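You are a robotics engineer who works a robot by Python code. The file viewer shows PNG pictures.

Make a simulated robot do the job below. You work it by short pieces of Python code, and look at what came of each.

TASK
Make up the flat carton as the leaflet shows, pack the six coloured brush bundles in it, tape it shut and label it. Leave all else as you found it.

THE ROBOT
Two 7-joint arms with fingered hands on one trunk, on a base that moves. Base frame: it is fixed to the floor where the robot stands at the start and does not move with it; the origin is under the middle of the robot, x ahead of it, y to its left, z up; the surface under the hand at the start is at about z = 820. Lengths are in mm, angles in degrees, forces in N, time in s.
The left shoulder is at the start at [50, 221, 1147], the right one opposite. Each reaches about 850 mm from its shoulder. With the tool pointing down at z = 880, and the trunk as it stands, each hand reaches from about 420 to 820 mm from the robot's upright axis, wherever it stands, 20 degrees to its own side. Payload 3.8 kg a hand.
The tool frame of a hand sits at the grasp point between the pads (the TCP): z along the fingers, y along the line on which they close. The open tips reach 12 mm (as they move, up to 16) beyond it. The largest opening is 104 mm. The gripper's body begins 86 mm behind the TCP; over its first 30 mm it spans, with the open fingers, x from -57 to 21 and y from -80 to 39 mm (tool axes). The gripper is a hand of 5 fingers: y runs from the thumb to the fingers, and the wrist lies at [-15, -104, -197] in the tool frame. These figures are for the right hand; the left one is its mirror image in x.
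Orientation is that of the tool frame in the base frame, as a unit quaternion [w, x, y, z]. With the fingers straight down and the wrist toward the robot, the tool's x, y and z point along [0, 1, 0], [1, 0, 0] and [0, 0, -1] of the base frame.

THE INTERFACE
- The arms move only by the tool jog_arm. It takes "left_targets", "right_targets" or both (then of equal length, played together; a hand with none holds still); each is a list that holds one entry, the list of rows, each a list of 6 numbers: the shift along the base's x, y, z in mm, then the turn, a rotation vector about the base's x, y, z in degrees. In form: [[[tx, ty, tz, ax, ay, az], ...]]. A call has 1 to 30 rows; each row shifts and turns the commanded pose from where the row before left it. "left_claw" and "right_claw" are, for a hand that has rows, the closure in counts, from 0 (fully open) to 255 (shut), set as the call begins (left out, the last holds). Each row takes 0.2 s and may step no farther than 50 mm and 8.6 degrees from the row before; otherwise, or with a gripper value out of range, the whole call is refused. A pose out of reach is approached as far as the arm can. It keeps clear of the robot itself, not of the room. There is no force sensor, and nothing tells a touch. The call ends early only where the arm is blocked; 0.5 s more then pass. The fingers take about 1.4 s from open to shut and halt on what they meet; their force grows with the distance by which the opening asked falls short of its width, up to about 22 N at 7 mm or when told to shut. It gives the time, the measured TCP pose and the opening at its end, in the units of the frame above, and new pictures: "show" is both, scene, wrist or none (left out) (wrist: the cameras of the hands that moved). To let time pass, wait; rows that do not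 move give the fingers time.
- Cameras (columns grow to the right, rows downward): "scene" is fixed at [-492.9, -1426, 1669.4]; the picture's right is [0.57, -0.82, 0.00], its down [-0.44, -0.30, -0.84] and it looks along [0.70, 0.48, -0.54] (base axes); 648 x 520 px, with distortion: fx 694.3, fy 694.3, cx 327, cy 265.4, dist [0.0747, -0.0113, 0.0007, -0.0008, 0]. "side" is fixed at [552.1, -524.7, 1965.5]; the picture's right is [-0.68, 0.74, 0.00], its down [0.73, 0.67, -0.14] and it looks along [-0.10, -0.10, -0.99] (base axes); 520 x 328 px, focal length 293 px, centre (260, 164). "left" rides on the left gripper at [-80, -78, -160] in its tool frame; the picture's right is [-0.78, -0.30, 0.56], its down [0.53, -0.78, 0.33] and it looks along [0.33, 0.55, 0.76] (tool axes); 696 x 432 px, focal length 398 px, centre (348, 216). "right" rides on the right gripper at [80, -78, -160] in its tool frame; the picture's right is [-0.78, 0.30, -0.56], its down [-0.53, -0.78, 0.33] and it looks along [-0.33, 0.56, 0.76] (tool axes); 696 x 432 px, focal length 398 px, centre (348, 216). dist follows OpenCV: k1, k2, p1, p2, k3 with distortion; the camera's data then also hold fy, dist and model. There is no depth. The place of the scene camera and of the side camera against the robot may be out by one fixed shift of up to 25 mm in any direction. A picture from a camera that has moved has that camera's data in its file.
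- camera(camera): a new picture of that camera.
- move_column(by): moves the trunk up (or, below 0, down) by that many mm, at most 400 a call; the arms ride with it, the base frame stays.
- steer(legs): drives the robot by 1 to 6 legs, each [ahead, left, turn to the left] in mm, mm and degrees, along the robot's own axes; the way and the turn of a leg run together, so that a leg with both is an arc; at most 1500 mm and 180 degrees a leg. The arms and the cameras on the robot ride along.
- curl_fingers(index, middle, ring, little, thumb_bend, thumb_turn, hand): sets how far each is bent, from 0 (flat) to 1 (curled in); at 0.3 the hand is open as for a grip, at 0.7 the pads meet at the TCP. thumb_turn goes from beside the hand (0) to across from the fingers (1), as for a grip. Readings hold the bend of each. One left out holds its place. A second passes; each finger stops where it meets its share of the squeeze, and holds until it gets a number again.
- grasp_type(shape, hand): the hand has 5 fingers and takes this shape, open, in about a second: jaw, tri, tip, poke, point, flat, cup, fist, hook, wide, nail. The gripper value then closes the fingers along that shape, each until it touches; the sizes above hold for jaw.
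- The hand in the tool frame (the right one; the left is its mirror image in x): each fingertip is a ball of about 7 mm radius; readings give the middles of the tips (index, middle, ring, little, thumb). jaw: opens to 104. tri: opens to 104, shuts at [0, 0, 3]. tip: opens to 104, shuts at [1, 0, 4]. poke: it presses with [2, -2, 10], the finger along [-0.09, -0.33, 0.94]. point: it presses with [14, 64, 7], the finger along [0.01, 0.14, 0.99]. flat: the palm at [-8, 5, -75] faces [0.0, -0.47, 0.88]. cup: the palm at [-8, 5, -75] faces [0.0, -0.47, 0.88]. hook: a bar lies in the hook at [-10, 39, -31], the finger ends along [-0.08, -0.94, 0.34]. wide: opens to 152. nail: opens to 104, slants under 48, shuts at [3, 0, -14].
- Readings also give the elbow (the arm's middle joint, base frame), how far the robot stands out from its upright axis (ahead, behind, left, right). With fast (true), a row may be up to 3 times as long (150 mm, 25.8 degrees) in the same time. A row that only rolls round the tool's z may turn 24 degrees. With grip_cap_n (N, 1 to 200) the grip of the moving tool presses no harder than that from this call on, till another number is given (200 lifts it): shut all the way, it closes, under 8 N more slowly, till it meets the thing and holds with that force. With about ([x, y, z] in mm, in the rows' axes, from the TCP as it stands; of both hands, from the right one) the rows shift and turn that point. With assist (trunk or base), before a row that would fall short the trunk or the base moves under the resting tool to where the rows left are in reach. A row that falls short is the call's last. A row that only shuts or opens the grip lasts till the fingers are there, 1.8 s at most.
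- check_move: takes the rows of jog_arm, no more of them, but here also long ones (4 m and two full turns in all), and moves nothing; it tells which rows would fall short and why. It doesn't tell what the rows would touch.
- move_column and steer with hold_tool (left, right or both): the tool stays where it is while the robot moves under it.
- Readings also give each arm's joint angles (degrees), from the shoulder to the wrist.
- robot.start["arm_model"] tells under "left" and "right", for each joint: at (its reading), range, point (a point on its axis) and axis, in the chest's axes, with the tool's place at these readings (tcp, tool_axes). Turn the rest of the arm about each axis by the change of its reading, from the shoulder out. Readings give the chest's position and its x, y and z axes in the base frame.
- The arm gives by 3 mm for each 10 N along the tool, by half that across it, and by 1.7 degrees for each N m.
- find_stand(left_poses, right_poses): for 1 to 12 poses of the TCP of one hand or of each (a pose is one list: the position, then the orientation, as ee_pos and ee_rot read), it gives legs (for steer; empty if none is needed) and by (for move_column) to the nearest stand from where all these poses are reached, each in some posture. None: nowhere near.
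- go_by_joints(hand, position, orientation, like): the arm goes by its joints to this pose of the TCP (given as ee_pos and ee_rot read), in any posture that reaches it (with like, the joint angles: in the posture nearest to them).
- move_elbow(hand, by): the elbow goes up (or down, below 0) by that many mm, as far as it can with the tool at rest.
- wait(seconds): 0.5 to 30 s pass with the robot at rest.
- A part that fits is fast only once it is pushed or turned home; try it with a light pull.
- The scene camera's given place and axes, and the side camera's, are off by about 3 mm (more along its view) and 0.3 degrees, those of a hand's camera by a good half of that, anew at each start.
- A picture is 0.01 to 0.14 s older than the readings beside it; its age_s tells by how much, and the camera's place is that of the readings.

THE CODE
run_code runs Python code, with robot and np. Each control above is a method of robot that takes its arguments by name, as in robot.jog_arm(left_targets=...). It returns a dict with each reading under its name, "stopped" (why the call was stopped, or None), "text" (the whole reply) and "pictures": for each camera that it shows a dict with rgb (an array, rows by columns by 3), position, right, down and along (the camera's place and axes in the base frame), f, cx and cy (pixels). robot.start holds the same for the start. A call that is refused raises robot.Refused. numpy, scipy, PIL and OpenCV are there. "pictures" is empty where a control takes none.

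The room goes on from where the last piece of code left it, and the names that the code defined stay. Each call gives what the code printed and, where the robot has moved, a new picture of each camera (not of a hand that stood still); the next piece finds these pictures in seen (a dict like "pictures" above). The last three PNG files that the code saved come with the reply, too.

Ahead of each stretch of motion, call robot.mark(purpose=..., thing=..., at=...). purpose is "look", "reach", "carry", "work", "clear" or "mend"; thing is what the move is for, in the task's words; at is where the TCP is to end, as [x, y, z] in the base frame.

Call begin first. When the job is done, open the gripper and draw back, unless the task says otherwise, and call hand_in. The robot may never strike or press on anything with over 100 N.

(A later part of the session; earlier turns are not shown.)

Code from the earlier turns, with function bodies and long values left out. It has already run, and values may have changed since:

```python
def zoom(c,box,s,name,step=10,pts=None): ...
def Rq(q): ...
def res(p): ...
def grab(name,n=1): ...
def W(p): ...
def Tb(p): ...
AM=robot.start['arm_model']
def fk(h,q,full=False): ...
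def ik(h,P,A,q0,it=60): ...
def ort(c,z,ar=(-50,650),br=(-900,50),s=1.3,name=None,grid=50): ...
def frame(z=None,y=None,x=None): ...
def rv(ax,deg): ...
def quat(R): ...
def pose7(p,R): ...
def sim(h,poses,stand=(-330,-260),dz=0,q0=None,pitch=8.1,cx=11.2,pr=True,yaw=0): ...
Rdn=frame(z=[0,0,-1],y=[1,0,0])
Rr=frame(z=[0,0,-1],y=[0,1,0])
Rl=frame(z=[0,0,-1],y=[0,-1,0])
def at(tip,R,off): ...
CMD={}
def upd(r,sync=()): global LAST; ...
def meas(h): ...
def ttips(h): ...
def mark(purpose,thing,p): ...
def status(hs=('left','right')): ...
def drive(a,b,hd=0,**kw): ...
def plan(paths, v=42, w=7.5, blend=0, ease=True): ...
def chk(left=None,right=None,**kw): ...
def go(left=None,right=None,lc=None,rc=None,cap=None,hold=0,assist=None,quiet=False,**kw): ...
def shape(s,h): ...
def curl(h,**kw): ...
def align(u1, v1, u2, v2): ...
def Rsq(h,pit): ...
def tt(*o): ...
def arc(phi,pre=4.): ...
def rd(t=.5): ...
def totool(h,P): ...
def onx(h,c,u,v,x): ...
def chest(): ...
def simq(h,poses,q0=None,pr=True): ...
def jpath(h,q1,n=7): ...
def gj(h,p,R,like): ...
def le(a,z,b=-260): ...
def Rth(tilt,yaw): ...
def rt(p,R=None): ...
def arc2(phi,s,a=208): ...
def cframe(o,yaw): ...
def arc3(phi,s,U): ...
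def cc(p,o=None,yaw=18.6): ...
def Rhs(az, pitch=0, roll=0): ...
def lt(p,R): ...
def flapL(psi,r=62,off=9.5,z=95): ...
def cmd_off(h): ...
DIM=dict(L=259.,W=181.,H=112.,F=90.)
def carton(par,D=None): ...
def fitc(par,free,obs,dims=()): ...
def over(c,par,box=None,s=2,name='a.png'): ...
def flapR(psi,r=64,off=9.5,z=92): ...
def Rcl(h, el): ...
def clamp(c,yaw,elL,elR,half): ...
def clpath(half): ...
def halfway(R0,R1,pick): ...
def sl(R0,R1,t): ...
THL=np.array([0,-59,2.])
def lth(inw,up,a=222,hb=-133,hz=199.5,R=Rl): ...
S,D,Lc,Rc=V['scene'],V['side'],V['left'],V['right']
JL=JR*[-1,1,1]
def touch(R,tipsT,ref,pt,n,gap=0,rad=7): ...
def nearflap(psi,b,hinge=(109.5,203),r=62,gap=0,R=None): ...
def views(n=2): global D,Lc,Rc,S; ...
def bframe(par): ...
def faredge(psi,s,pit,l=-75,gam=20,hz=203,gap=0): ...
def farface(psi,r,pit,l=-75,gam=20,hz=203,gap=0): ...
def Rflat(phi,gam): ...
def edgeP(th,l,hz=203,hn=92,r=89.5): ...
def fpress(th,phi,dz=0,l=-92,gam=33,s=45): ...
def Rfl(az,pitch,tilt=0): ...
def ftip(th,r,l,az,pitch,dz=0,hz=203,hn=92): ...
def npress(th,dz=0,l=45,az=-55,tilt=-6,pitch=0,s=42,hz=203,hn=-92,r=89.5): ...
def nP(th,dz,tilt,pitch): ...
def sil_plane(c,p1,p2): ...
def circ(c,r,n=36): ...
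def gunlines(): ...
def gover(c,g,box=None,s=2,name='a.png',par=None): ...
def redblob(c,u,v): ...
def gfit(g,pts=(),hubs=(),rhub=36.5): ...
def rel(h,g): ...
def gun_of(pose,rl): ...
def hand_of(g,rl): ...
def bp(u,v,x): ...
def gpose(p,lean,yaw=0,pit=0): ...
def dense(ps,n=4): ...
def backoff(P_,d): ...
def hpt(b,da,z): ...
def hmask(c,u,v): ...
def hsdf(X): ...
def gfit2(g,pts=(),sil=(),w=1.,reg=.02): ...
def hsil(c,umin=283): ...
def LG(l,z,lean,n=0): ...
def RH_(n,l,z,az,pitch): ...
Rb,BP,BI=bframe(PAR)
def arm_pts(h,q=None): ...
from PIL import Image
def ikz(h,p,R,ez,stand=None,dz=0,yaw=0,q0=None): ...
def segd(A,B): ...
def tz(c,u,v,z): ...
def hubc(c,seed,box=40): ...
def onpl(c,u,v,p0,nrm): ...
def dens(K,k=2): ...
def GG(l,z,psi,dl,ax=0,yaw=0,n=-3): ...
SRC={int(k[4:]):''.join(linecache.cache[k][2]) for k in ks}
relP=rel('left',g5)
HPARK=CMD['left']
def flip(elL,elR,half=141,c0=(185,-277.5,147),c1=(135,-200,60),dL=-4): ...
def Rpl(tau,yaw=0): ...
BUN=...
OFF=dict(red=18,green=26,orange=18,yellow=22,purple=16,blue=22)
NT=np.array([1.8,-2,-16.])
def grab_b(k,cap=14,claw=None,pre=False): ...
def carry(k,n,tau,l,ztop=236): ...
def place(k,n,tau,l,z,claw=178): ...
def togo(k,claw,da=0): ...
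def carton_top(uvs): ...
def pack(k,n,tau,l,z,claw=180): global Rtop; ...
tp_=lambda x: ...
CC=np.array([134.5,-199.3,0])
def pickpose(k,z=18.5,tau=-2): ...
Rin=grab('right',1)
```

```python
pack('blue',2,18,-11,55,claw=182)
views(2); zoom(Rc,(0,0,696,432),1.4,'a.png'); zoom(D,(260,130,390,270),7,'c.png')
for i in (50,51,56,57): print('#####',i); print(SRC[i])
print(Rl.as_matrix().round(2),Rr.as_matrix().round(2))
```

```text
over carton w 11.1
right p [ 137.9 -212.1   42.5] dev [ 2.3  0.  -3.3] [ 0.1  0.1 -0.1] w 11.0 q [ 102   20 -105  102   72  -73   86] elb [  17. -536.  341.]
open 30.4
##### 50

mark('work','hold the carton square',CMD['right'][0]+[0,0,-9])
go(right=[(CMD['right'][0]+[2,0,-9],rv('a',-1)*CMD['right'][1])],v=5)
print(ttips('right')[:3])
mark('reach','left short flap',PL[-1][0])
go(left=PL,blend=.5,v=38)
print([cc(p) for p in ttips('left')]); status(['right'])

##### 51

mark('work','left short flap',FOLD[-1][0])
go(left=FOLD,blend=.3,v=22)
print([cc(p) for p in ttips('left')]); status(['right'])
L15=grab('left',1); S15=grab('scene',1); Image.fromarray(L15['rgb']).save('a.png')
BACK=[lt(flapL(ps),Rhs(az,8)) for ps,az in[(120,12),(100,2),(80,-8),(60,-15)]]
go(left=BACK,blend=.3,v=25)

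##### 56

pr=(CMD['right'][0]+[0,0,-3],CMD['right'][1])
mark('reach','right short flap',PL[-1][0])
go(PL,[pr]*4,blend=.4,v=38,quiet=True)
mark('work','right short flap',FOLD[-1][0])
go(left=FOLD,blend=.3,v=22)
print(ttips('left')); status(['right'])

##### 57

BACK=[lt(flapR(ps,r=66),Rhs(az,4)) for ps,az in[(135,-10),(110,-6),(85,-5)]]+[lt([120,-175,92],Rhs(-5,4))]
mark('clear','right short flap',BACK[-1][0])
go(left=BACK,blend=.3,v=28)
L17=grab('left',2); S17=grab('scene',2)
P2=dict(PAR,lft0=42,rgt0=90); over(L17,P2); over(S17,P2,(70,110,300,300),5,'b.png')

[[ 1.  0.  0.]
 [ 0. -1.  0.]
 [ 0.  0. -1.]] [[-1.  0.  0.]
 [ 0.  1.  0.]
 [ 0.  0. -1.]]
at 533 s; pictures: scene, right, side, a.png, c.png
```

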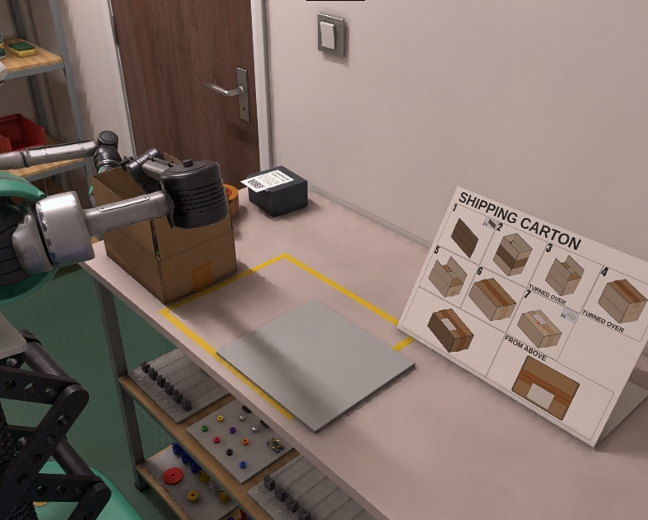

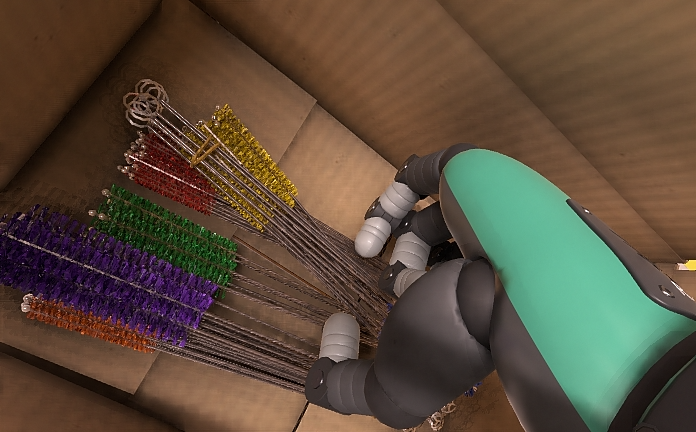

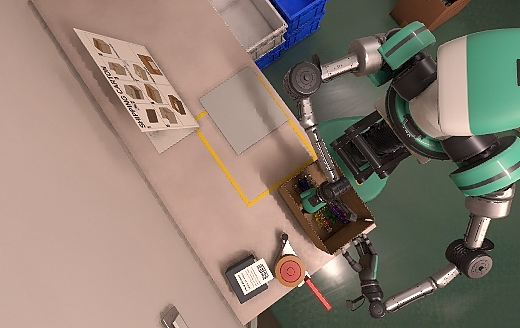

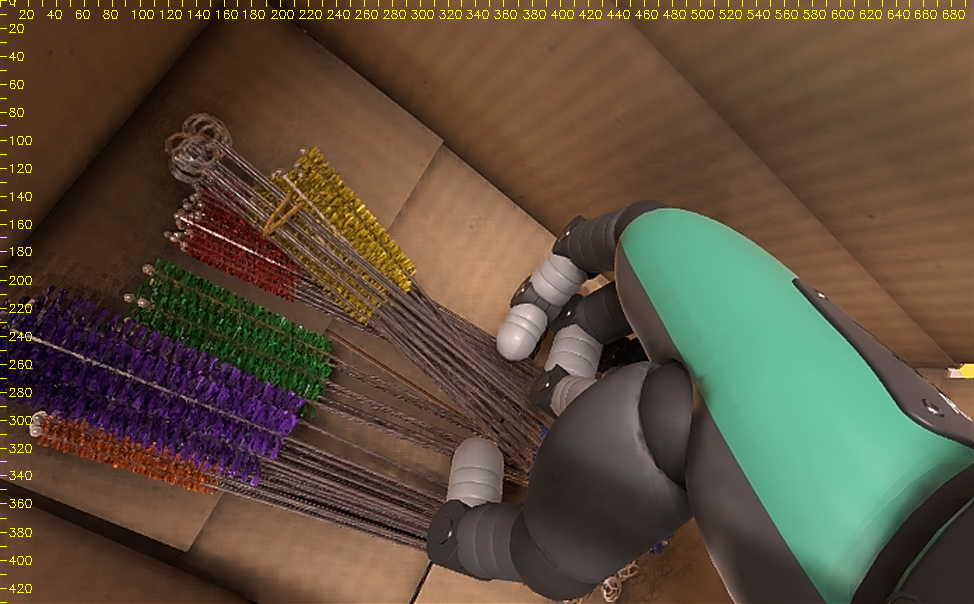

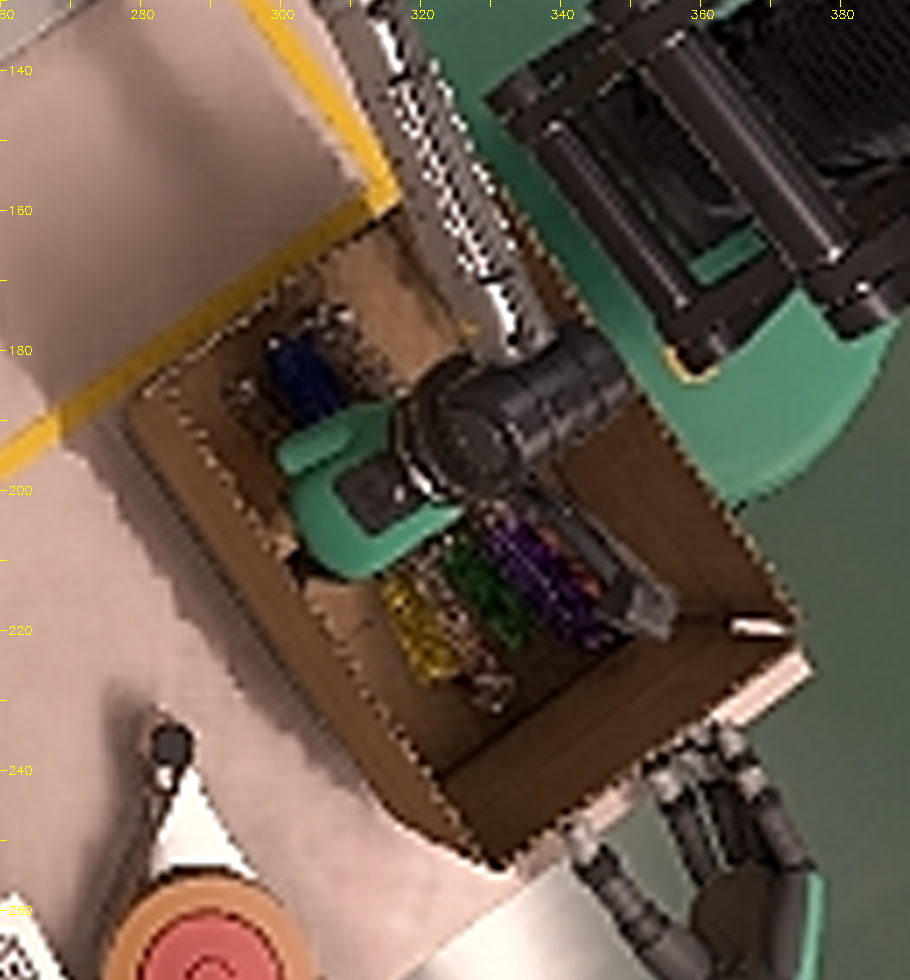

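```python
obs=[('bot0B',S,152.5,216.5),('bot0B',D,327.5,153),('top0R',D,281.8,185.5),('top0T',D,331.5,254.5),('bot0O',D,374.5,219.5),('bot0O',S,91,174.5),('top0T',S,165,152.5),('bot1Bc',S,165,304),('top1Rc',S,237,270)]
PAR=dict(a=134.5,b=-199.3,z=58.5,pitch=90,phi=91,yaw=0,top1=90,bot1=90,lft1=90,rgt1=90,top0=0,bot0=0,lft0=0,rgt0=0)
PAR=fitc(PAR,['a','b','z','yaw','phi','top0','bot0'],obs)
ZS=-87.
def setbox(par):
    global Rb,BP,BI
    Rb=rv('z',par['yaw']); c=np.array([par['a'],par['b'],ZS]); R_=Rb
    BP=lambda n,l,z: c+R_.apply([n,l,z]); BI=lambda p: R_.inv().apply(np.asarray(p)-c)
setbox(PAR)
HS=199.  # short flap hinge height in box coordinates
def lthumb(th,r=72,gap=0,n=-36):
    f=np.radians(th); o=10+gap; R=Rb*Rl
    return (at(BP(n,131-r*np.sin(f)+o*np.cos(f),HS+r*np.cos(f)+o*np.sin(f)),R,THL),R)
def rpush(th,r=42,gap=0,n=22,be=None):
    f=np.radians(th); o=2+gap; be=(78-th*58/90) if be is None else be; R=Rb*rv('a',be)*Rdn
    return (at(BP(n,-131+r*np.sin(f)-o*np.cos(f),HS+r*np.cos(f)+o*np.sin(f)),R,np.array([2,0,-5.])),R)
print(rpush(0)[1].apply([0,0,1]))
p,R=CMD['right']; preR=rpush(0,r=55,gap=16)
PR=[(np.array([p[0],p[1],150]),R),(np.array([p[0],p[1]-10,240]),R),(np.array([150,-345,250]),sl(R,preR[1],.5)),(np.array([156,-365,200]),sl(R,preR[1],.85)),preR]
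p,R=CMD['left']; preL=lthumb(0,gap=12)
PL=[(np.array([132,-15,120]),sl(R,preL[1],.1)),(np.array([118,-15,215]),sl(R,preL[1],.4)),(np.array([104,-65,262]),sl(R,preL[1],.8)),(preL[0]+[0,0,50],preL[1]),preL]
rows,poses=plan({'left':PL,'right':PR},blend=.8)
for (p,R),(p2,R2) in list(zip(poses['left'],poses['right']))[::2]: print('L',(p+R.apply(JL[[0,3,4]])).round().tolist(),'R',p2.round(),'cam',(p2+R2.apply([80,-78,-160])).round())
ths=[(0,0),(20,20),(35,45),(45,70),(55,92),(75,92),(91,92)]
FLl=[lthumb(a) for a,b in ths]; FRr=[rpush(b,r=55-b*.14) for a,b in ths]
chk(PL+FLl,PR+FRr,blend=.5)
Rpath=[fpress(4,20,8,l=-100),fpress(30,25,-14,l=-96),fpress(56,35,-9,l=-96),ftip(90,52,-72,65,48,-8)]
simq('right',dense([CMD['right']]+PR+FRr[::3]+Rpath,1)); simq('left',dense([CMD['left']]+PL+FLl[::3]+[nP(0,22,-5,0),nP(50,-7,0,6),nP(90,-1,0,12)],1));
```

```text
{'a': 137.7, 'b': -200.0, 'z': 58.5, 'yaw': -1.1, 'phi': 91.9, 'top0': 2.3, 'bot0': 0.2} {} res [2.0, 3.0, 1.0, 7.0, 2.0, 2.0, 5.0, 1.0, 2.0]
[ 0.   1.  -0.2]
L [[98.0, -31.0, 38.0], [66.0, -11.0, 76.0], [183.0, -29.0, 118.0]] R [ 136. -212.   66.] cam [ 111. -132.  243.]
L [[88.0, -24.0, 82.0], [59.0, -10.0, 125.0], [182.0, -13.0, 150.0]] R [ 136. -212.  143.] cam [ 111. -132.  320.]
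L [[79.0, -27.0, 122.0], [57.0, -22.0, 170.0], [181.0, -5.0, 175.0]] R [ 136. -215.  180.] cam [ 111. -135.  356.]
L [[73.0, -34.0, 161.0], [58.0, -35.0, 213.0], [177.0, 3.0, 198.0]] R [ 136. -219.  210.] cam [ 111. -139.  386.]
L [[69.0, -43.0, 198.0], [64.0, -50.0, 251.0], [171.0, 10.0, 220.0]] R [ 136. -225.  237.] cam [ 111. -149.  415.]
L [[68.0, -61.0, 218.0], [74.0, -72.0, 270.0], [163.0, 7.0, 228.0]] R [ 139. -253.  243.] cam [ 110. -204.  429.]
L [[70.0, -81.0, 234.0], [87.0, -94.0, 283.0], [152.0, 2.0, 235.0]] R [ 143. -284.  245.] cam [ 108. -266.  436.]
L [[73.0, -100.0, 249.0], [101.0, -113.0, 293.0], [140.0, -4.0, 244.0]] R [ 147. -315.  248.] cam [ 105. -329.  438.]
L [[79.0, -119.0, 259.0], [115.0, -129.0, 296.0], [126.0, -12.0, 252.0]] R [ 150. -344.  246.] cam [ 101. -389.  430.]
L [[87.0, -142.0, 248.0], [131.0, -148.0, 277.0], [115.0, -28.0, 243.0]] R [ 153. -356.  224.] cam [  93. -439.  389.]
L [[95.0, -161.0, 225.0], [144.0, -162.0, 248.0], [106.0, -44.0, 225.0]] R [ 156. -360.  196.] cam [  84. -478.  334.]
L [[96.0, -163.0, 183.0], [145.0, -163.0, 205.0], [105.0, -46.0, 184.0]] R [ 157. -345.  164.] cam [  76. -483.  276.]
32 rows: left hand would fall short: row 7, 8, 9, 10, 11, 12, 13, 14, 15, 16, 17, 18, 19 (row 7: joint 5, 7 at its end (1 is at the shoulder); short by 7.0 mm and 3.0 degrees; the last pose is in reach with the trunk moved by 50.0 mm; with assist the robot looks for a place from which the rows are in reach)
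left fingertips at the last pose, as now bent (base frame): [[354.0, -395.0, 939.0], [371.0, -400.0, 940.0], [386.0, -404.0, 943.0], [402.0, -408.0, 956.0], [381.0, -311.0, 940.0]]
right fingertips at the last pose, as now bent (base frame): [[430.0, -464.0, 938.0], [399.0, -479.0, 966.0], [392.0, -496.0, 969.0], [388.0, -508.0, 971.0], [386.0, -454.0, 939.0]]
r [ 136. -212.  150.] q [111  22 -97 103  82 -83  81] err 0 0 elb [   8. -544.  388.] wr [  97. -227.  370.]
r [ 136. -222.  240.] q [119  23 -91  99  91 -90  76] err 0 0 elb [  -5. -548.  427.] wr [  97. -237.  460.]
r [ 150. -345.  250.] q [ 94  70 -72 122  92 -58  68] err 0 0 elb [-138. -724.  329.] wr [  75. -486.  407.]
r [ 156. -365.  200.] q [ 61  83 -62 125 114 -18  42] err 0 0 elb [-208. -747.  302.] wr [  56. -553.  269.]
r [ 157. -345.  164.] q [ 10  61 -17 122 105 -21  35] err 0 0 elb [-232. -711.  180.] wr [  49. -539.  190.]
r [ 157. -329.  164.] q [ 11  56 -17 123  95 -23  42] err 0 0 elb [-228. -698.  161.] wr [  49. -523.  190.]
r [ 158. -289.  124.] q [ 44  47 -42 128  44 -68  73] err 0 0 elb [-124. -662.  171.] wr [  51. -406.  282.]
r [ 158. -290.  107.] q [ 61  46 -59 126  41 -78  77] err 0 0 elb [ -82. -655.  209.] wr [  52. -365.  289.]
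r [ 170. -307.  157.] q [ 62  60 -57 130  48 -50  47] err 0 0 elb [-123. -702.  244.] wr [  48. -427.  302.]
r [ 126. -302.  128.] q [ 58  63 -58 135  47 -52  51] err 0 0 elb [-138. -709.  240.] wr [  18. -422.  283.]
r [  89. -301.  116.] q [ 58  64 -58 137  56 -56  53] err 0 0 elb [-141. -712.  245.] wr [   9. -422.  287.]
r [ 119. -365.  118.] q [ 76  56 -65 118  85 -75  -6] err 0 0 elb [ -91. -689.  272.] wr [ 104. -430.  332.]
l [132. -15. 120.] q [ 58  64 -56  82 140 -98 147] err 0 0 elb [-144.  234.  245.] wr [180. 186. 207.]
l [118. -15. 215.] q [ 111   83 -103  105  153  -79  172] err 16 25 elb [-202.  267.  338.] wr [114. 173. 338.]
l [104. -65. 262.] q [ 157   81 -129  127  141  -67  172] err 73 111 elb [-216.  266.  380.] wr [ 33.  60. 448.]
l [ 104. -105.  236.] q [ 158   12 -147   87  164  -88  172] err 74 126 elb [-101.   28.  566.] wr [ 177. -136.  499.]
l [ 104. -105.  186.] q [ 159   12 -147   97  164  -75  172] err 92 129 elb [-105.   28.  569.] wr [ 150. -149.  458.]
l [ 103. -117.  186.] q [ 157   11 -147   95  164  -75  172] err 82 128 elb [-98.  23. 565.] wr [ 157. -152.  453.]
l [ 102. -171.  172.] q [ 150    8 -147   90  164  -75  172] err 58 127 elb [-69.   4. 544.] wr [ 181. -169.  417.]
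l [ 102. -199.  123.] q [ 145    6 -147   93  164  -65  172] err 52 128 elb [-50.  -2. 525.] wr [ 174. -178.  360.]
l [  21. -132.  154.] q [ 29 109 -40 144 164 -16 172] err 80 101 elb [-274.  264.  408.] wr [-42.  74. 271.]
l [  79. -127.  101.] q [ -6 117  19 144 164  41 172] err 323 136 elb [-206.  236.  461.] wr [-20. -17. 362.]
l [  97. -121.   55.] q [-66 147 147 144 164 115 172] err 664 118 elb [-31. 127. 423.] wr [-219. -107.  558.]
at 533 s; pictures: scene, side
```

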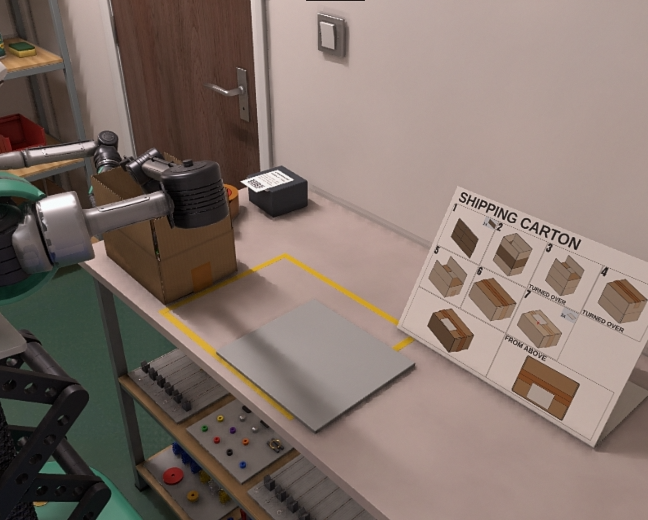

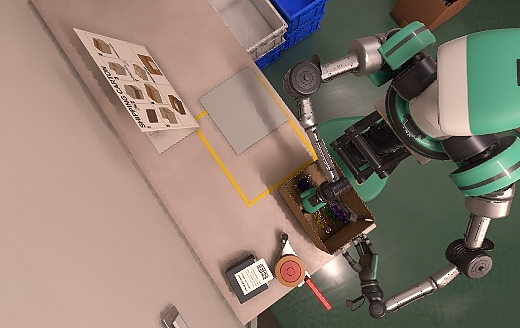

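```python
import linecache
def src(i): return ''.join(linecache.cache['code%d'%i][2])
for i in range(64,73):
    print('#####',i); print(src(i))
```

```text
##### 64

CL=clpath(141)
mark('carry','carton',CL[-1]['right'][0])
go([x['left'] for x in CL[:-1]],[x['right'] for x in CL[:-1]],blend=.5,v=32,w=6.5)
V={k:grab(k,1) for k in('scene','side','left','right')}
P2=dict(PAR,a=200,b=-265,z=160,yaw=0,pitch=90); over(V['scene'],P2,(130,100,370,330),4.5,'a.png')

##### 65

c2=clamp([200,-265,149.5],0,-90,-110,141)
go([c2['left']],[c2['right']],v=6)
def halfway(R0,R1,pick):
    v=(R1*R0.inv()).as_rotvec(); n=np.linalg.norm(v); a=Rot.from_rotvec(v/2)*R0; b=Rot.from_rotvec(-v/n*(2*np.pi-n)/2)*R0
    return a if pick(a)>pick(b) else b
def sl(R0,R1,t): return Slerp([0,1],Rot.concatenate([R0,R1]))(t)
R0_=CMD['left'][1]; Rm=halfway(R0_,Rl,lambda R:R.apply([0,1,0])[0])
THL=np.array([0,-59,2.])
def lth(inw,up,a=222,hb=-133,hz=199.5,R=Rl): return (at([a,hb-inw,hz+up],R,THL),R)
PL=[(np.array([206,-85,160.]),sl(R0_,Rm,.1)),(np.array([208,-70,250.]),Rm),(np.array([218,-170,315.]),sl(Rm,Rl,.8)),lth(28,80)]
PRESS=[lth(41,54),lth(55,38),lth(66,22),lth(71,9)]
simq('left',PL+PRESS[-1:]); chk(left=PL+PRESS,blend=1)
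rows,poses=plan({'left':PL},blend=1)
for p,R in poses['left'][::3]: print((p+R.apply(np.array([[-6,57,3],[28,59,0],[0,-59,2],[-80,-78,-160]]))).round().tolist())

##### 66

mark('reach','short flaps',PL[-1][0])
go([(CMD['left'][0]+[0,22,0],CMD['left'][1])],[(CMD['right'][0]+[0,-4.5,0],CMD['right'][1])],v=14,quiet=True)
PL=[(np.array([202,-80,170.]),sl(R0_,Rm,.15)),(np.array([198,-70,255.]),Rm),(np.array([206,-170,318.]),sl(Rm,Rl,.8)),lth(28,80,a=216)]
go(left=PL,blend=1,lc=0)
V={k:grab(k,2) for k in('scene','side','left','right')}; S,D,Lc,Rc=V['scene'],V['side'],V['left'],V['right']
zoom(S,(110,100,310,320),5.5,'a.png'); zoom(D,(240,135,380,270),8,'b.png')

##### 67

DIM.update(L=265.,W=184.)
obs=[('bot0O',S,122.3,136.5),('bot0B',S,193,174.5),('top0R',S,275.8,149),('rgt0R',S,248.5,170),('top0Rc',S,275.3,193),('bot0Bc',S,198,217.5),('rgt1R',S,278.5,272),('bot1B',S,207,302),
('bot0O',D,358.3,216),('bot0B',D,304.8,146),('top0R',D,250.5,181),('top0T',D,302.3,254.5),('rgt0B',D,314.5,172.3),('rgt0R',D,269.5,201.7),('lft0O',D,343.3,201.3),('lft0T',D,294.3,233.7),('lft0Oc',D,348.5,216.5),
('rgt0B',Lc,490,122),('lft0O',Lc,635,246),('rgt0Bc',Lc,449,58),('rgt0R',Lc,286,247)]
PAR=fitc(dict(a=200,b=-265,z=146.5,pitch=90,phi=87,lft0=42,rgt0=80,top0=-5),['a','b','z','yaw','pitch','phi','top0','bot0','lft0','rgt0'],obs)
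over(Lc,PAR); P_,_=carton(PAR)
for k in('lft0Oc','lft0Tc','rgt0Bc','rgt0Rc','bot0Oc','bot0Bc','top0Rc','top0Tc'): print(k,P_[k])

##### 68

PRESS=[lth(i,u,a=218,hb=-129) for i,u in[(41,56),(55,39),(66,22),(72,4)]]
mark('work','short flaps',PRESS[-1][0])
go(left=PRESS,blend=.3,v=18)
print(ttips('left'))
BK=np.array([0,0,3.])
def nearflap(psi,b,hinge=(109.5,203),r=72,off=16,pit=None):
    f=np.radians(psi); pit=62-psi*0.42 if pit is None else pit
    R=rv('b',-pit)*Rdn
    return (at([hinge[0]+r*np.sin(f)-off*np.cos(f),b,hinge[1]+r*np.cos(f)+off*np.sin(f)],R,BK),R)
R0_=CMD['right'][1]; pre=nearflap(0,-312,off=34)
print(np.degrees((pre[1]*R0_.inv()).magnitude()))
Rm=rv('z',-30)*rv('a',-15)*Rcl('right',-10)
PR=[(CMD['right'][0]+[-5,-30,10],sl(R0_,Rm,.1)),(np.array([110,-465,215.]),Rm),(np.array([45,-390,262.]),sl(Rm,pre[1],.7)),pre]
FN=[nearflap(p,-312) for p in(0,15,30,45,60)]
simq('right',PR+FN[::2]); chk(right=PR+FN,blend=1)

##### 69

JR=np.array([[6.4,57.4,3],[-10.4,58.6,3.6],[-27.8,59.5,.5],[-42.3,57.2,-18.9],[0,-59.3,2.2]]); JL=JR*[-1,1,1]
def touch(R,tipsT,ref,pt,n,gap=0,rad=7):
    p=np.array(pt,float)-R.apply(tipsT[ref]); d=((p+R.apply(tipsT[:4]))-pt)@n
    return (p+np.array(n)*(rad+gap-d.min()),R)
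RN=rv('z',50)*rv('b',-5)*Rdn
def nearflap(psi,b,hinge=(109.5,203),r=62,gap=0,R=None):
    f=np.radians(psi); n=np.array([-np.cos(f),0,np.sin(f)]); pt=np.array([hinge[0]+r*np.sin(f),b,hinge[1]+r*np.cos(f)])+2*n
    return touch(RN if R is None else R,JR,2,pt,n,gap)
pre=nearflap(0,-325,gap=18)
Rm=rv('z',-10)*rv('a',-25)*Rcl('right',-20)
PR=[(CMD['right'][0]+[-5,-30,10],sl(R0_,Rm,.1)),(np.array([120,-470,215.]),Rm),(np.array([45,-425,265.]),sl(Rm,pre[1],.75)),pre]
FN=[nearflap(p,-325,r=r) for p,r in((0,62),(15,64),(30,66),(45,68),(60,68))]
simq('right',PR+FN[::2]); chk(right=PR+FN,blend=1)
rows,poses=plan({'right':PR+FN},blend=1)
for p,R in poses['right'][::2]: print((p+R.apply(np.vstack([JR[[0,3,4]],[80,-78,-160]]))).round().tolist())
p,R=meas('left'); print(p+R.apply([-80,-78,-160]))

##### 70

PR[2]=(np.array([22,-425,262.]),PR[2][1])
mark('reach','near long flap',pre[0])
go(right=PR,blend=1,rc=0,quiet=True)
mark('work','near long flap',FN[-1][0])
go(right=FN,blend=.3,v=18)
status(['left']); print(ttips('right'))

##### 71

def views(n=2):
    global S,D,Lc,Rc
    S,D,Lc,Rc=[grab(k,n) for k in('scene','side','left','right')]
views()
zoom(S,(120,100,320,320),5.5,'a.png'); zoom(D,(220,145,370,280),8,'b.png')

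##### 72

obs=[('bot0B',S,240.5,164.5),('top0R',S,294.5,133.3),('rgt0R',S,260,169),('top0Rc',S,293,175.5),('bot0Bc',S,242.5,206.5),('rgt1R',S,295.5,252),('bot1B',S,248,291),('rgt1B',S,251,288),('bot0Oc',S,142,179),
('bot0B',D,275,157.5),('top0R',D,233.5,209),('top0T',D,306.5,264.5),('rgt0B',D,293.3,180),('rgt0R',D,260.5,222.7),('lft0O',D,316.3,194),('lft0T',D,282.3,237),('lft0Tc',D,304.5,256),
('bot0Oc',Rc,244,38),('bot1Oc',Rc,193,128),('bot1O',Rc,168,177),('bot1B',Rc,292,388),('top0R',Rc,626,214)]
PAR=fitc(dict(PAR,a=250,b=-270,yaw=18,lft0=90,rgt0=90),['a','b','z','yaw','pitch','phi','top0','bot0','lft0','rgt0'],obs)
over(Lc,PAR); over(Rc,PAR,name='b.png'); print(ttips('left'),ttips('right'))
at 533 s; pictures: none, as the robot has not moved
```

```python
views(3)
status(); print(DIM, PAR)
zoom(S,(110,130,330,350),5,'a.png'); zoom(D,(230,100,400,270),6.5,'b.png')
Image.fromarray(np.vstack([Lc['rgb'],Rc['rgb']])).save('c.png')
print(PR); print(preL,preR)
```

```text
left p [137.1 -30.6  70.2] dev [-1.9  0.1 -0.3] [0.1 0.1 0.3] w 73.2 q [  47   50  -40   72  124 -106  133] elb [-124.  191.  185.]
right p [ 138.5 -213.6   42.7] dev [ 2.9 -1.5 -3.1] [ 0.2 -0.  -0.2] w 30.4 q [ 102   20 -105  102   72  -73   86] elb [  16. -540.  345.]
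{'L': 265.0, 'W': 184.0, 'H': 114.0, 'F': 89.5} {'a': np.float64(137.74824104498148), 'b': np.float64(-199.9808343190413), 'z': np.float64(58.51620083391599), 'pitch': 90, 'phi': np.float64(91.85587774714178), 'yaw': np.float64(-1.1038043497823473), 'top1': 90, 'bot1': 90, 'lft1': 90, 'rgt1': 90, 'top0': np.float64(2.3406143384798117), 'bot0': np.float64(0.2365147656078634), 'lft0': 0, 'rgt0': 0}
[(array([ 135.6, -212.1,  150. ]), Rotation.from_matrix(array([[ 0. ,  1. , -0.3],
                            [ 1. , -0. ,  0. ],
                            [-0. , -0.3, -1. ]]))), (array([ 135.6, -222.1,  240. ]), Rotation.from_matrix(array([[ 0. ,  1. , -0.3],
                            [ 1. , -0. ,  0. ],
                            [-0. , -0.3, -1. ]]))), (array([ 150, -345,  250]), Rotation.from_matrix(array([[ 0.1,  1. , -0.1],
                            [ 0.8,  0. ,  0.6],
                            [ 0.6, -0.2, -0.8]]))), (array([ 156, -365,  200]), Rotation.from_matrix(array([[ 0. ,  1. , -0. ],
                            [ 0.4,  0. ,  0.9],
                            [ 0.9, -0. , -0.4]]))), (array([ 157. , -344.9,  164. ]), Rotation.from_matrix(array([[ 0. ,  1. ,  0. ],
                            [ 0.2, -0. ,  1. ],
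                            [ 1. ,  0. , -0.2]])))]
(array([ 103.6, -105.3,  186. ]), Rotation.from_matrix(array([[ 1., -0.,  0.],
                            [-0., -1., -0.],
                            [ 0.,  0., -1.]]))) (array([ 157. , -344.9,  164. ]), Rotation.from_matrix(array([[ 0. ,  1. ,  0. ],
                            [ 0.2, -0. ,  1. ],
                            [ 1. ,  0. , -0.2]])))
at 533 s; pictures: a.png, b.png, c.png
```

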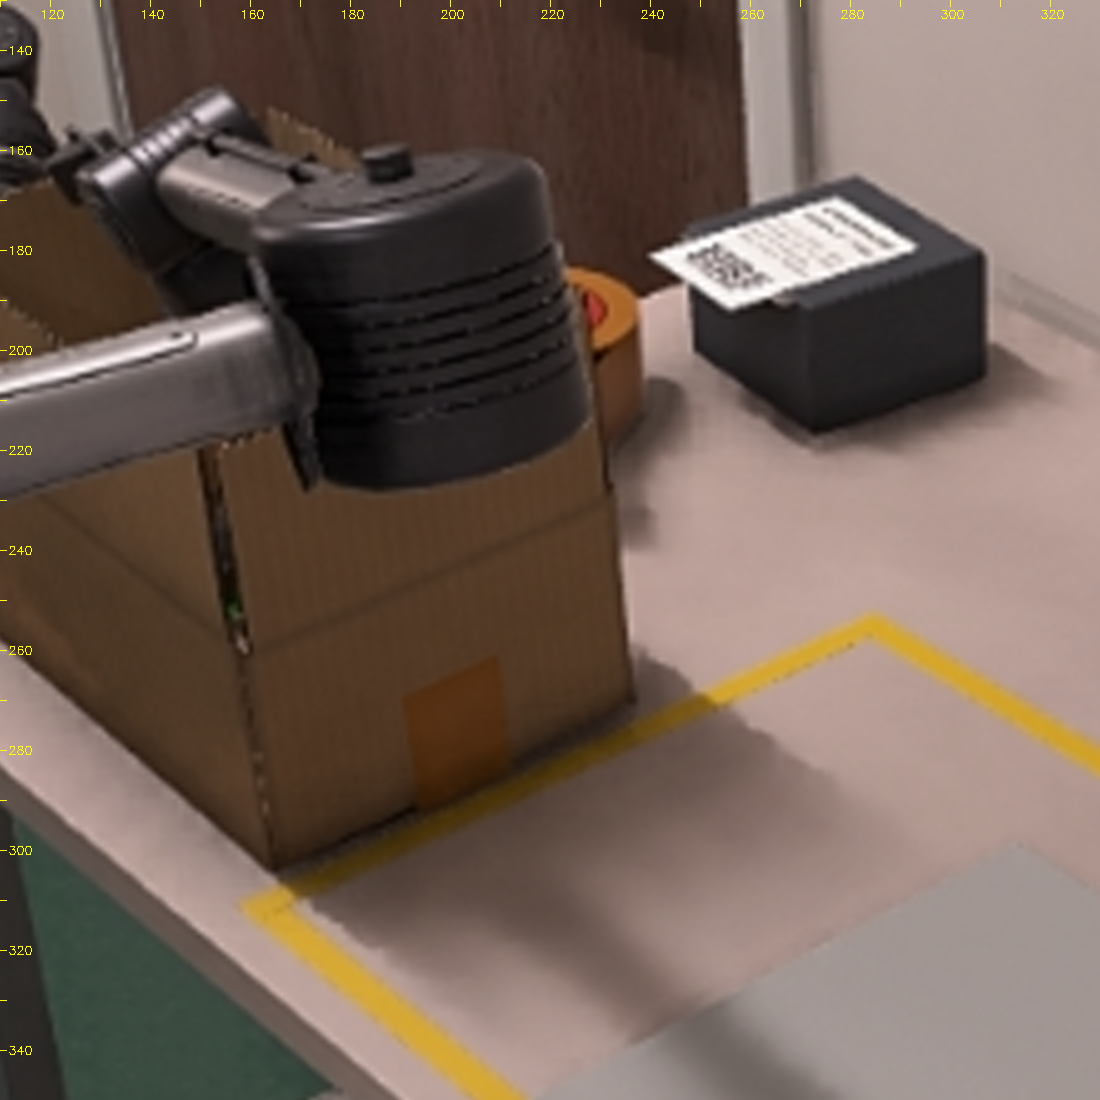

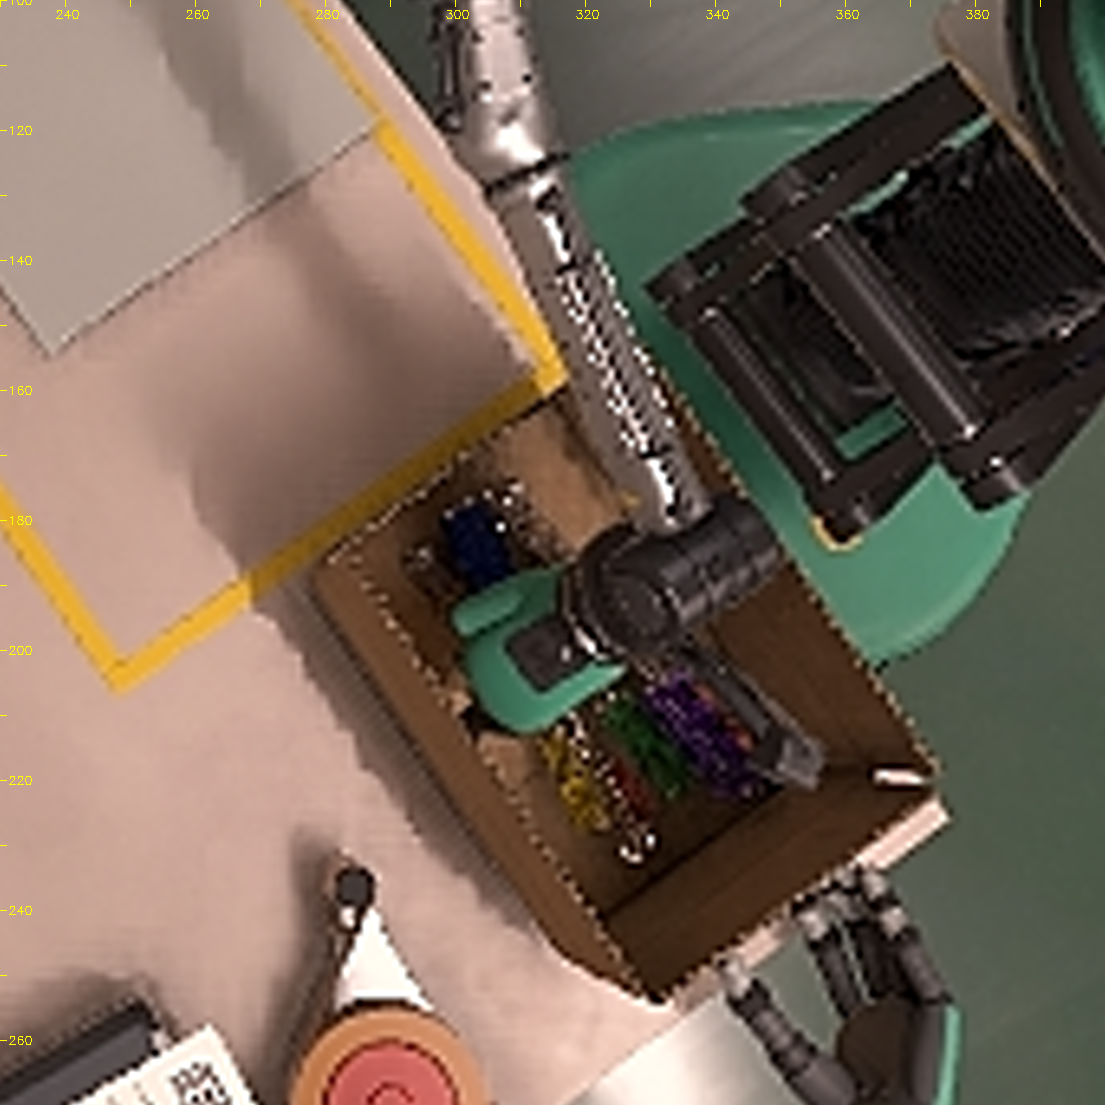

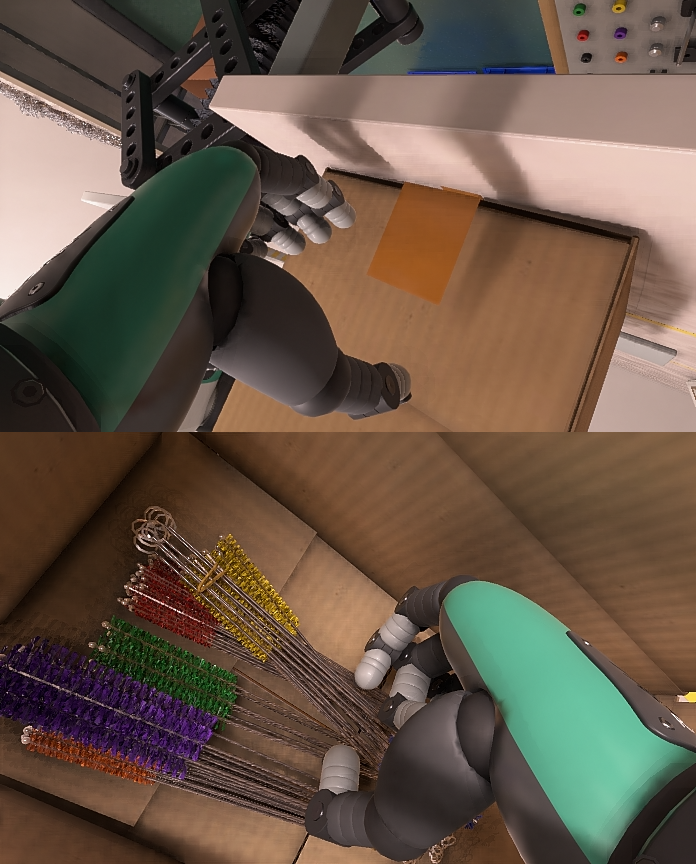

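```python
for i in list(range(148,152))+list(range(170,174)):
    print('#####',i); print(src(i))
print({h:np.round(AM[h]['range']).tolist() for h in('left','right')})
print(HPARK[0],HPARK[1].as_matrix().T.round(2),relP)
```

```text
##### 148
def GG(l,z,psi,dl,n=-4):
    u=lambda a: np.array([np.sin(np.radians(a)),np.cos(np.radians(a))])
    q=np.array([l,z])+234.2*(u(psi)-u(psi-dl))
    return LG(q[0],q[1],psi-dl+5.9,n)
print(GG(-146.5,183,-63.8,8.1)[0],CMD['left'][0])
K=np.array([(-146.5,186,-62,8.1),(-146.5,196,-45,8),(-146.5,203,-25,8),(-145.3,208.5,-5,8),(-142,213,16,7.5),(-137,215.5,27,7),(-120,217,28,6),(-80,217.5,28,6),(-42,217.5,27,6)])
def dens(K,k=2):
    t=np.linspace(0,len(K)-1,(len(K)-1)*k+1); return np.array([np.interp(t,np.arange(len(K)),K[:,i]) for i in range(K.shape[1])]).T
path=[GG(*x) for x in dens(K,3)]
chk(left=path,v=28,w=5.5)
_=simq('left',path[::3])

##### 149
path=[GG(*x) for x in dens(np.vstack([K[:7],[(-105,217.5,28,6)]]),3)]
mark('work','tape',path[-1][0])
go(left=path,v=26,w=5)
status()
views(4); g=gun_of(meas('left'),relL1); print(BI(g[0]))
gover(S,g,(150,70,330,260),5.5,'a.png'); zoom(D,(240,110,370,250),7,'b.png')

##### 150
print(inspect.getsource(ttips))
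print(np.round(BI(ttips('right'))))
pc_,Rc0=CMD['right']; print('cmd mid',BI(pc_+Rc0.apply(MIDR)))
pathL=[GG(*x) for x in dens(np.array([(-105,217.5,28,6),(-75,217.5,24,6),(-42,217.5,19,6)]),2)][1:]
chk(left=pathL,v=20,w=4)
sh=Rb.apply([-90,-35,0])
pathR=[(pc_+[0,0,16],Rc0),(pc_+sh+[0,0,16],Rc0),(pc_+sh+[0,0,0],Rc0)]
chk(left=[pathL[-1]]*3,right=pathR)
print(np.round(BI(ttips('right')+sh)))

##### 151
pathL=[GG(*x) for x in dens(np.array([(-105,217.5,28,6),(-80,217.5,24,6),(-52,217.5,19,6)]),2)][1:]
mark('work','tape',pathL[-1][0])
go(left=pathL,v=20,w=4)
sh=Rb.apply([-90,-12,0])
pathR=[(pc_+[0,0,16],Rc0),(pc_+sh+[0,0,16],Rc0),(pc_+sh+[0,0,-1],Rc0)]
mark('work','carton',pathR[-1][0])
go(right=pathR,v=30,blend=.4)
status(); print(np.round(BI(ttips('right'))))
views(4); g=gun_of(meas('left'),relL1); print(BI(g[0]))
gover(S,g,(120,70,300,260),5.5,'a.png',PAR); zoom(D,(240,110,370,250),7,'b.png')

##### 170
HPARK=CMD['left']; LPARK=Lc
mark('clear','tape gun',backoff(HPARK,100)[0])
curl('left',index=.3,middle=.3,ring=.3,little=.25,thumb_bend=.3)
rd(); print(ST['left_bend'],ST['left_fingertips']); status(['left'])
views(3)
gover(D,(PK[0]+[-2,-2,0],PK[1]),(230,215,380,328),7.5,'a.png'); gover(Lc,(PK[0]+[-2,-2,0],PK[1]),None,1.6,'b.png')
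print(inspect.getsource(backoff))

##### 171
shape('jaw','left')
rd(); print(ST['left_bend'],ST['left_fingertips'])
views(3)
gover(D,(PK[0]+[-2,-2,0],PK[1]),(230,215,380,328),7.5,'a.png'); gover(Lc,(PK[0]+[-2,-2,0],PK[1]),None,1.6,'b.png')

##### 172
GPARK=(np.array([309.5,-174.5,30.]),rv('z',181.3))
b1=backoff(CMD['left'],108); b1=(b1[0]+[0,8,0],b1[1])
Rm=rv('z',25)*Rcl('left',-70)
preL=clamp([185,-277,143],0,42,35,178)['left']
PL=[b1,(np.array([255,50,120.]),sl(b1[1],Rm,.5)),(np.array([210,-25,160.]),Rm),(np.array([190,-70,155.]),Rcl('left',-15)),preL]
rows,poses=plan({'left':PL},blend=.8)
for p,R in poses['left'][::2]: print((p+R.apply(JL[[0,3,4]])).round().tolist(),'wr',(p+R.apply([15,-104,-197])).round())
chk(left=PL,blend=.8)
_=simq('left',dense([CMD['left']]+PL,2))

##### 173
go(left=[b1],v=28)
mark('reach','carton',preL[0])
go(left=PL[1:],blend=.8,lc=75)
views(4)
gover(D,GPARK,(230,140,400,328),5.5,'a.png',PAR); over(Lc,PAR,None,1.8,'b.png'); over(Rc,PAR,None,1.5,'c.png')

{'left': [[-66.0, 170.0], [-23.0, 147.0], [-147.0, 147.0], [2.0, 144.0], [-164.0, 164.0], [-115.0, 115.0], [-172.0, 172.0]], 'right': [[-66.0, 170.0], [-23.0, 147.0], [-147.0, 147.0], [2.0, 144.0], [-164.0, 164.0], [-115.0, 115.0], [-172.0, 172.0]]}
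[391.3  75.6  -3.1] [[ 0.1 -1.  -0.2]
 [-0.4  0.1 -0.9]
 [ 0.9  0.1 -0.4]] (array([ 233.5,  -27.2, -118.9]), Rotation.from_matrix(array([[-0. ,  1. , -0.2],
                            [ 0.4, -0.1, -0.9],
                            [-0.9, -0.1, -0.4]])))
at 533 s; pictures: none, as the robot has not moved
```

```python
obs=[('bot1Bc',S,165,303.6),('top1Rc',S,237.2,270),('rgt0Bc',S,160.8,261),('rgt0Rc',S,232,231),('bot0O',D,373.8,218.8),('top0T',D,330.8,253.8),('top0R',D,278.5,187.4),('bot1Oc',Lc,325,168),('top1Tc',Lc,640,232)]
P2=fitc(dict(PAR,phi=90),['a','b','yaw','phi','top0','bot0'],obs)
over(Lc,P2,None,1.5,'a.png'); over(S,P2,(100,140,260,320),5.5,'b.png'); over(D,P2,(260,140,400,270),7,'c.png')
for st in[(-314,-244),(-370,-215),(-400,-200),(-360,-150)]:
    print(st)
    sim('right',[rpush(0),rpush(92),fpress(5,20,-11,l=-94),fpress(30,25,-14,l=-96),fpress(56,35,-9,l=-96),ftip(90,52,-72,65,48,-8),RH_(39,62,204,25,11)],stand=st,q0=[60,30,-70,110,0,-60,60])
    sim('left',[lthumb(0),lthumb(91),nP(0,-12,-5,0),nP(90,-1,0,12),backoff(HPARK,108),HPARK],stand=st,q0=[70,30,-50,100,60,-60,30])
```

```text
{'a': 135.4, 'b': -201.1, 'yaw': -0.2, 'phi': 91.6, 'top0': -1.1, 'bot0': 3.3} {} res [3.0, 3.0, 3.0, 5.0, 3.0, 6.0, 8.0, 2.0, 10.0]
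(-314, -244)
r [ 157. -329.  151.] q [ 68  76 -85 123  53   7  99] err 0 0 elb [-176. -741.  279.] wr [  49. -523.  177.]
r [ 158. -290.  107.] q [ 82  51 -80 127  46 -70  87] err 0 0 elb [ -64. -673.  274.] wr [  52. -365.  289.]
r [ 168. -301.  138.] q [ 74  62 -74 130  43 -45  56] err 0 0 elb [-112. -709.  270.] wr [  47. -421.  283.]
r [ 126. -302.  128.] q [ 73  65 -73 136  46 -48  58] err 0 0 elb [-126. -718.  271.] wr [  18. -422.  283.]
r [  89. -301.  116.] q [ 73  66 -73 138  56 -52  58] err 0 0 elb [-130. -721.  274.] wr [   9. -422.  287.]
r [ 119. -365.  118.] q [ 85  58 -75 118  88 -71  -4] err 0 0 elb [ -86. -696.  295.] wr [ 104. -430.  332.]
r [  94. -164.   52.] q [ 48  27 -78 128 -11 -77  66] err 0 0 elb [ -85. -573.  121.] wr [ -65. -251.  184.]
l [ 103. -117.  186.] q [ 74  57 -52 114 108 -81 -37] err 0 0 elb [-94. 210. 271.] wr [120. -13. 383.]
l [ 102. -199.  123.] q [ 72  46 -61 114  95 -73 -30] err 0 0 elb [-60. 170. 241.] wr [119. -95. 320.]
l [  21. -132.  120.] q [ 117  108 -139  144  136  -11  -82] err 41 4 elb [-322.  261.  283.] wr [-71.  68. 196.]
l [  97. -121.   55.] q [ 71  82 -89 130  98 -13 -31] err 0 0 elb [-201.  262.  295.] wr [ 15.  37. 190.]
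l [294.  60.  40.] q [  85   58  -92  101   50  -68 -125] err 0 0 elb [-88. 208. 284.] wr [160.   4. 211.]
l [391.  76.  -3.] q [  82   41  -92   68   55  -57 -138] err 0 0 elb [-32. 145. 260.] wr [258.  19. 168.]
(-370, -215)
r [ 157. -329.  151.] q [ 20  50 -20 110 104 -30  31] err 0 0 elb [-251. -654.  143.] wr [  49. -523.  177.]
r [ 158. -290.  107.] q [ 63  46 -57 116  46 -73  68] err 0 0 elb [-130. -629.  213.] wr [  52. -365.  289.]
r [ 168. -301.  138.] q [ 62  57 -57 118  54 -45  37] err 0 0 elb [-166. -668.  233.] wr [  47. -421.  283.]
r [ 126. -302.  128.] q [ 60  61 -56 125  56 -48  40] err 0 0 elb [-182. -680.  239.] wr [  18. -422.  283.]
r [  89. -301.  116.] q [ 60  63 -57 127  64 -54  42] err 0 0 elb [-186. -684.  244.] wr [   9. -422.  287.]
r [ 119. -365.  118.] q [ 78  53 -65 105  87 -76 -15] err 0 0 elb [-130. -653.  271.] wr [ 104. -430.  332.]
r [  94. -164.   52.] q [ 51  33 -74 124  -3 -67  64] err 0 0 elb [-136. -569.  141.] wr [ -65. -251.  184.]
l [ 103. -117.  186.] q [ 80  46 -58 100 105 -82 -40] err 0 0 elb [-106.  200.  275.] wr [120. -13. 383.]
l [ 102. -199.  123.] q [ 77  36 -65  99  96 -73 -35] err 0 0 elb [-80. 157. 249.] wr [119. -95. 320.]
l [  21. -132.  120.] q [ 16  83 -33 140 103  -4 -42] err 0 0 elb [-288.  294.  279.] wr [-81.  48. 207.]
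l [  97. -121.   55.] q [ 38  64 -48 120  84 -29 -23] err 0 0 elb [-228.  259.  208.] wr [ 15.  37. 190.]
l [294.  60.  40.] q [  83   46  -87   86   51  -69 -129] err 0 0 elb [-102.  194.  268.] wr [160.   4. 211.]
l [391.  76.  -3.] q [  82   24  -88   43   59  -55 -148] err 0 0 elb [-51.  97. 250.] wr [258.  19. 168.]
(-400, -200)
r [ 157. -329.  151.] q [ 25  46 -19 102 106 -35  27] err 0 0 elb [-261. -626.  136.] wr [  49. -523.  177.]
r [ 158. -290.  107.] q [ 63  44 -55 109  47 -71  62] err 0 0 elb [-156. -608.  210.] wr [  52. -365.  289.]
r [ 168. -301.  138.] q [ 61  54 -54 112  59 -45  29] err 0 0 elb [-188. -645.  227.] wr [  47. -421.  283.]
r [ 126. -302.  128.] q [ 59  59 -53 118  60 -48  33] err 0 0 elb [-206. -659.  232.] wr [  18. -422.  283.]
r [  89. -301.  116.] q [ 59  60 -54 120  68 -54  35] err 0 0 elb [-210. -663.  237.] wr [   9. -422.  287.]
r [ 119. -365.  118.] q [ 79  51 -65  98  88 -77 -21] err 0 0 elb [-151. -630.  272.] wr [ 104. -430.  332.]
r [  94. -164.   52.] q [ 51  34 -70 120   0 -63  61] err 0 0 elb [-166. -562.  146.] wr [ -65. -251.  184.]
l [ 103. -117.  186.] q [ 83  40 -60  92 104 -83 -42] err 0 0 elb [-115.  191.  278.] wr [120. -13. 383.]
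l [ 102. -199.  123.] q [ 79  31 -66  90  96 -74 -38] err 0 0 elb [-95. 146. 253.] wr [119. -95. 320.]
l [  21. -132.  120.] q [ 40  77 -55 135  79  -6 -18] err 0 0 elb [-287.  300.  260.] wr [-81.  48. 207.]
l [  97. -121.   55.] q [ 50  60 -58 114  85 -28 -23] err 0 0 elb [-225.  261.  212.] wr [ 15.  37. 190.]
l [294.  60.  40.] q [  84   39  -88   77   52  -67 -132] err 0 0 elb [-111.  182.  269.] wr [160.   4. 211.]
l [391.  76.  -3.] q [  82    7  -83   13   63  -50 -163] err 5 0 elb [-66.  27. 251.] wr [253.  20. 168.]
(-360, -150)
r [ 157. -329.  151.] q [ 11  46  -2 107 108 -44  23] err 0 0 elb [-271. -579.  123.] wr [  49. -523.  177.]
r [ 158. -290.  107.] q [ 53  55 -45 120  50 -70  60] err 0 0 elb [-166. -599.  210.] wr [  52. -365.  289.]
r [ 168. -301.  138.] q [ 49  66 -43 120  65 -42  24] err 0 0 elb [-204. -630.  238.] wr [  47. -421.  283.]
r [ 126. -302.  128.] q [ 46  72 -42 126  68 -43  28] err 0 0 elb [-225. -643.  255.] wr [  18. -422.  283.]
r [  89. -301.  116.] q [ 46  74 -43 128  75 -49  29] err 0 0 elb [-231. -646.  263.] wr [   9. -422.  287.]
r [ 119. -365.  118.] q [ 71  62 -57 107  91 -78 -23] err 0 0 elb [-160. -617.  269.] wr [ 104. -430.  332.]
r [  94. -164.   52.] q [ 41  45 -64 132  -2 -61  59] err 0 0 elb [-176. -558.  144.] wr [ -65. -251.  184.]
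l [ 103. -117.  186.] q [ 82  38 -61 101 100 -79 -32] err 0 0 elb [-70. 232. 272.] wr [120. -13. 383.]
l [ 102. -199.  123.] q [ 79  27 -68  96  91 -71 -28] err 0 0 elb [-48. 179. 248.] wr [119. -95. 320.]
l [  21. -132.  120.] q [ 29  68 -48 142  31 -17  23] err 0 0 elb [-245.  334.  213.] wr [-81.  48. 207.]
l [  97. -121.   55.] q [ 56  59 -69 122  61 -25   4] err 0 0 elb [-172.  307.  218.] wr [ 15.  37. 190.]
l [294.  60.  40.] q [  88   39  -95   88   52  -71 -120] err 0 0 elb [-67. 231. 282.] wr [160.   4. 211.]
l [391.  76.  -3.] q [  84   20  -93   47   58  -58 -138] err 0 0 elb [-34. 143. 255.] wr [258.  19. 168.]
at 533 s; pictures: a.png, b.png, c.png
```

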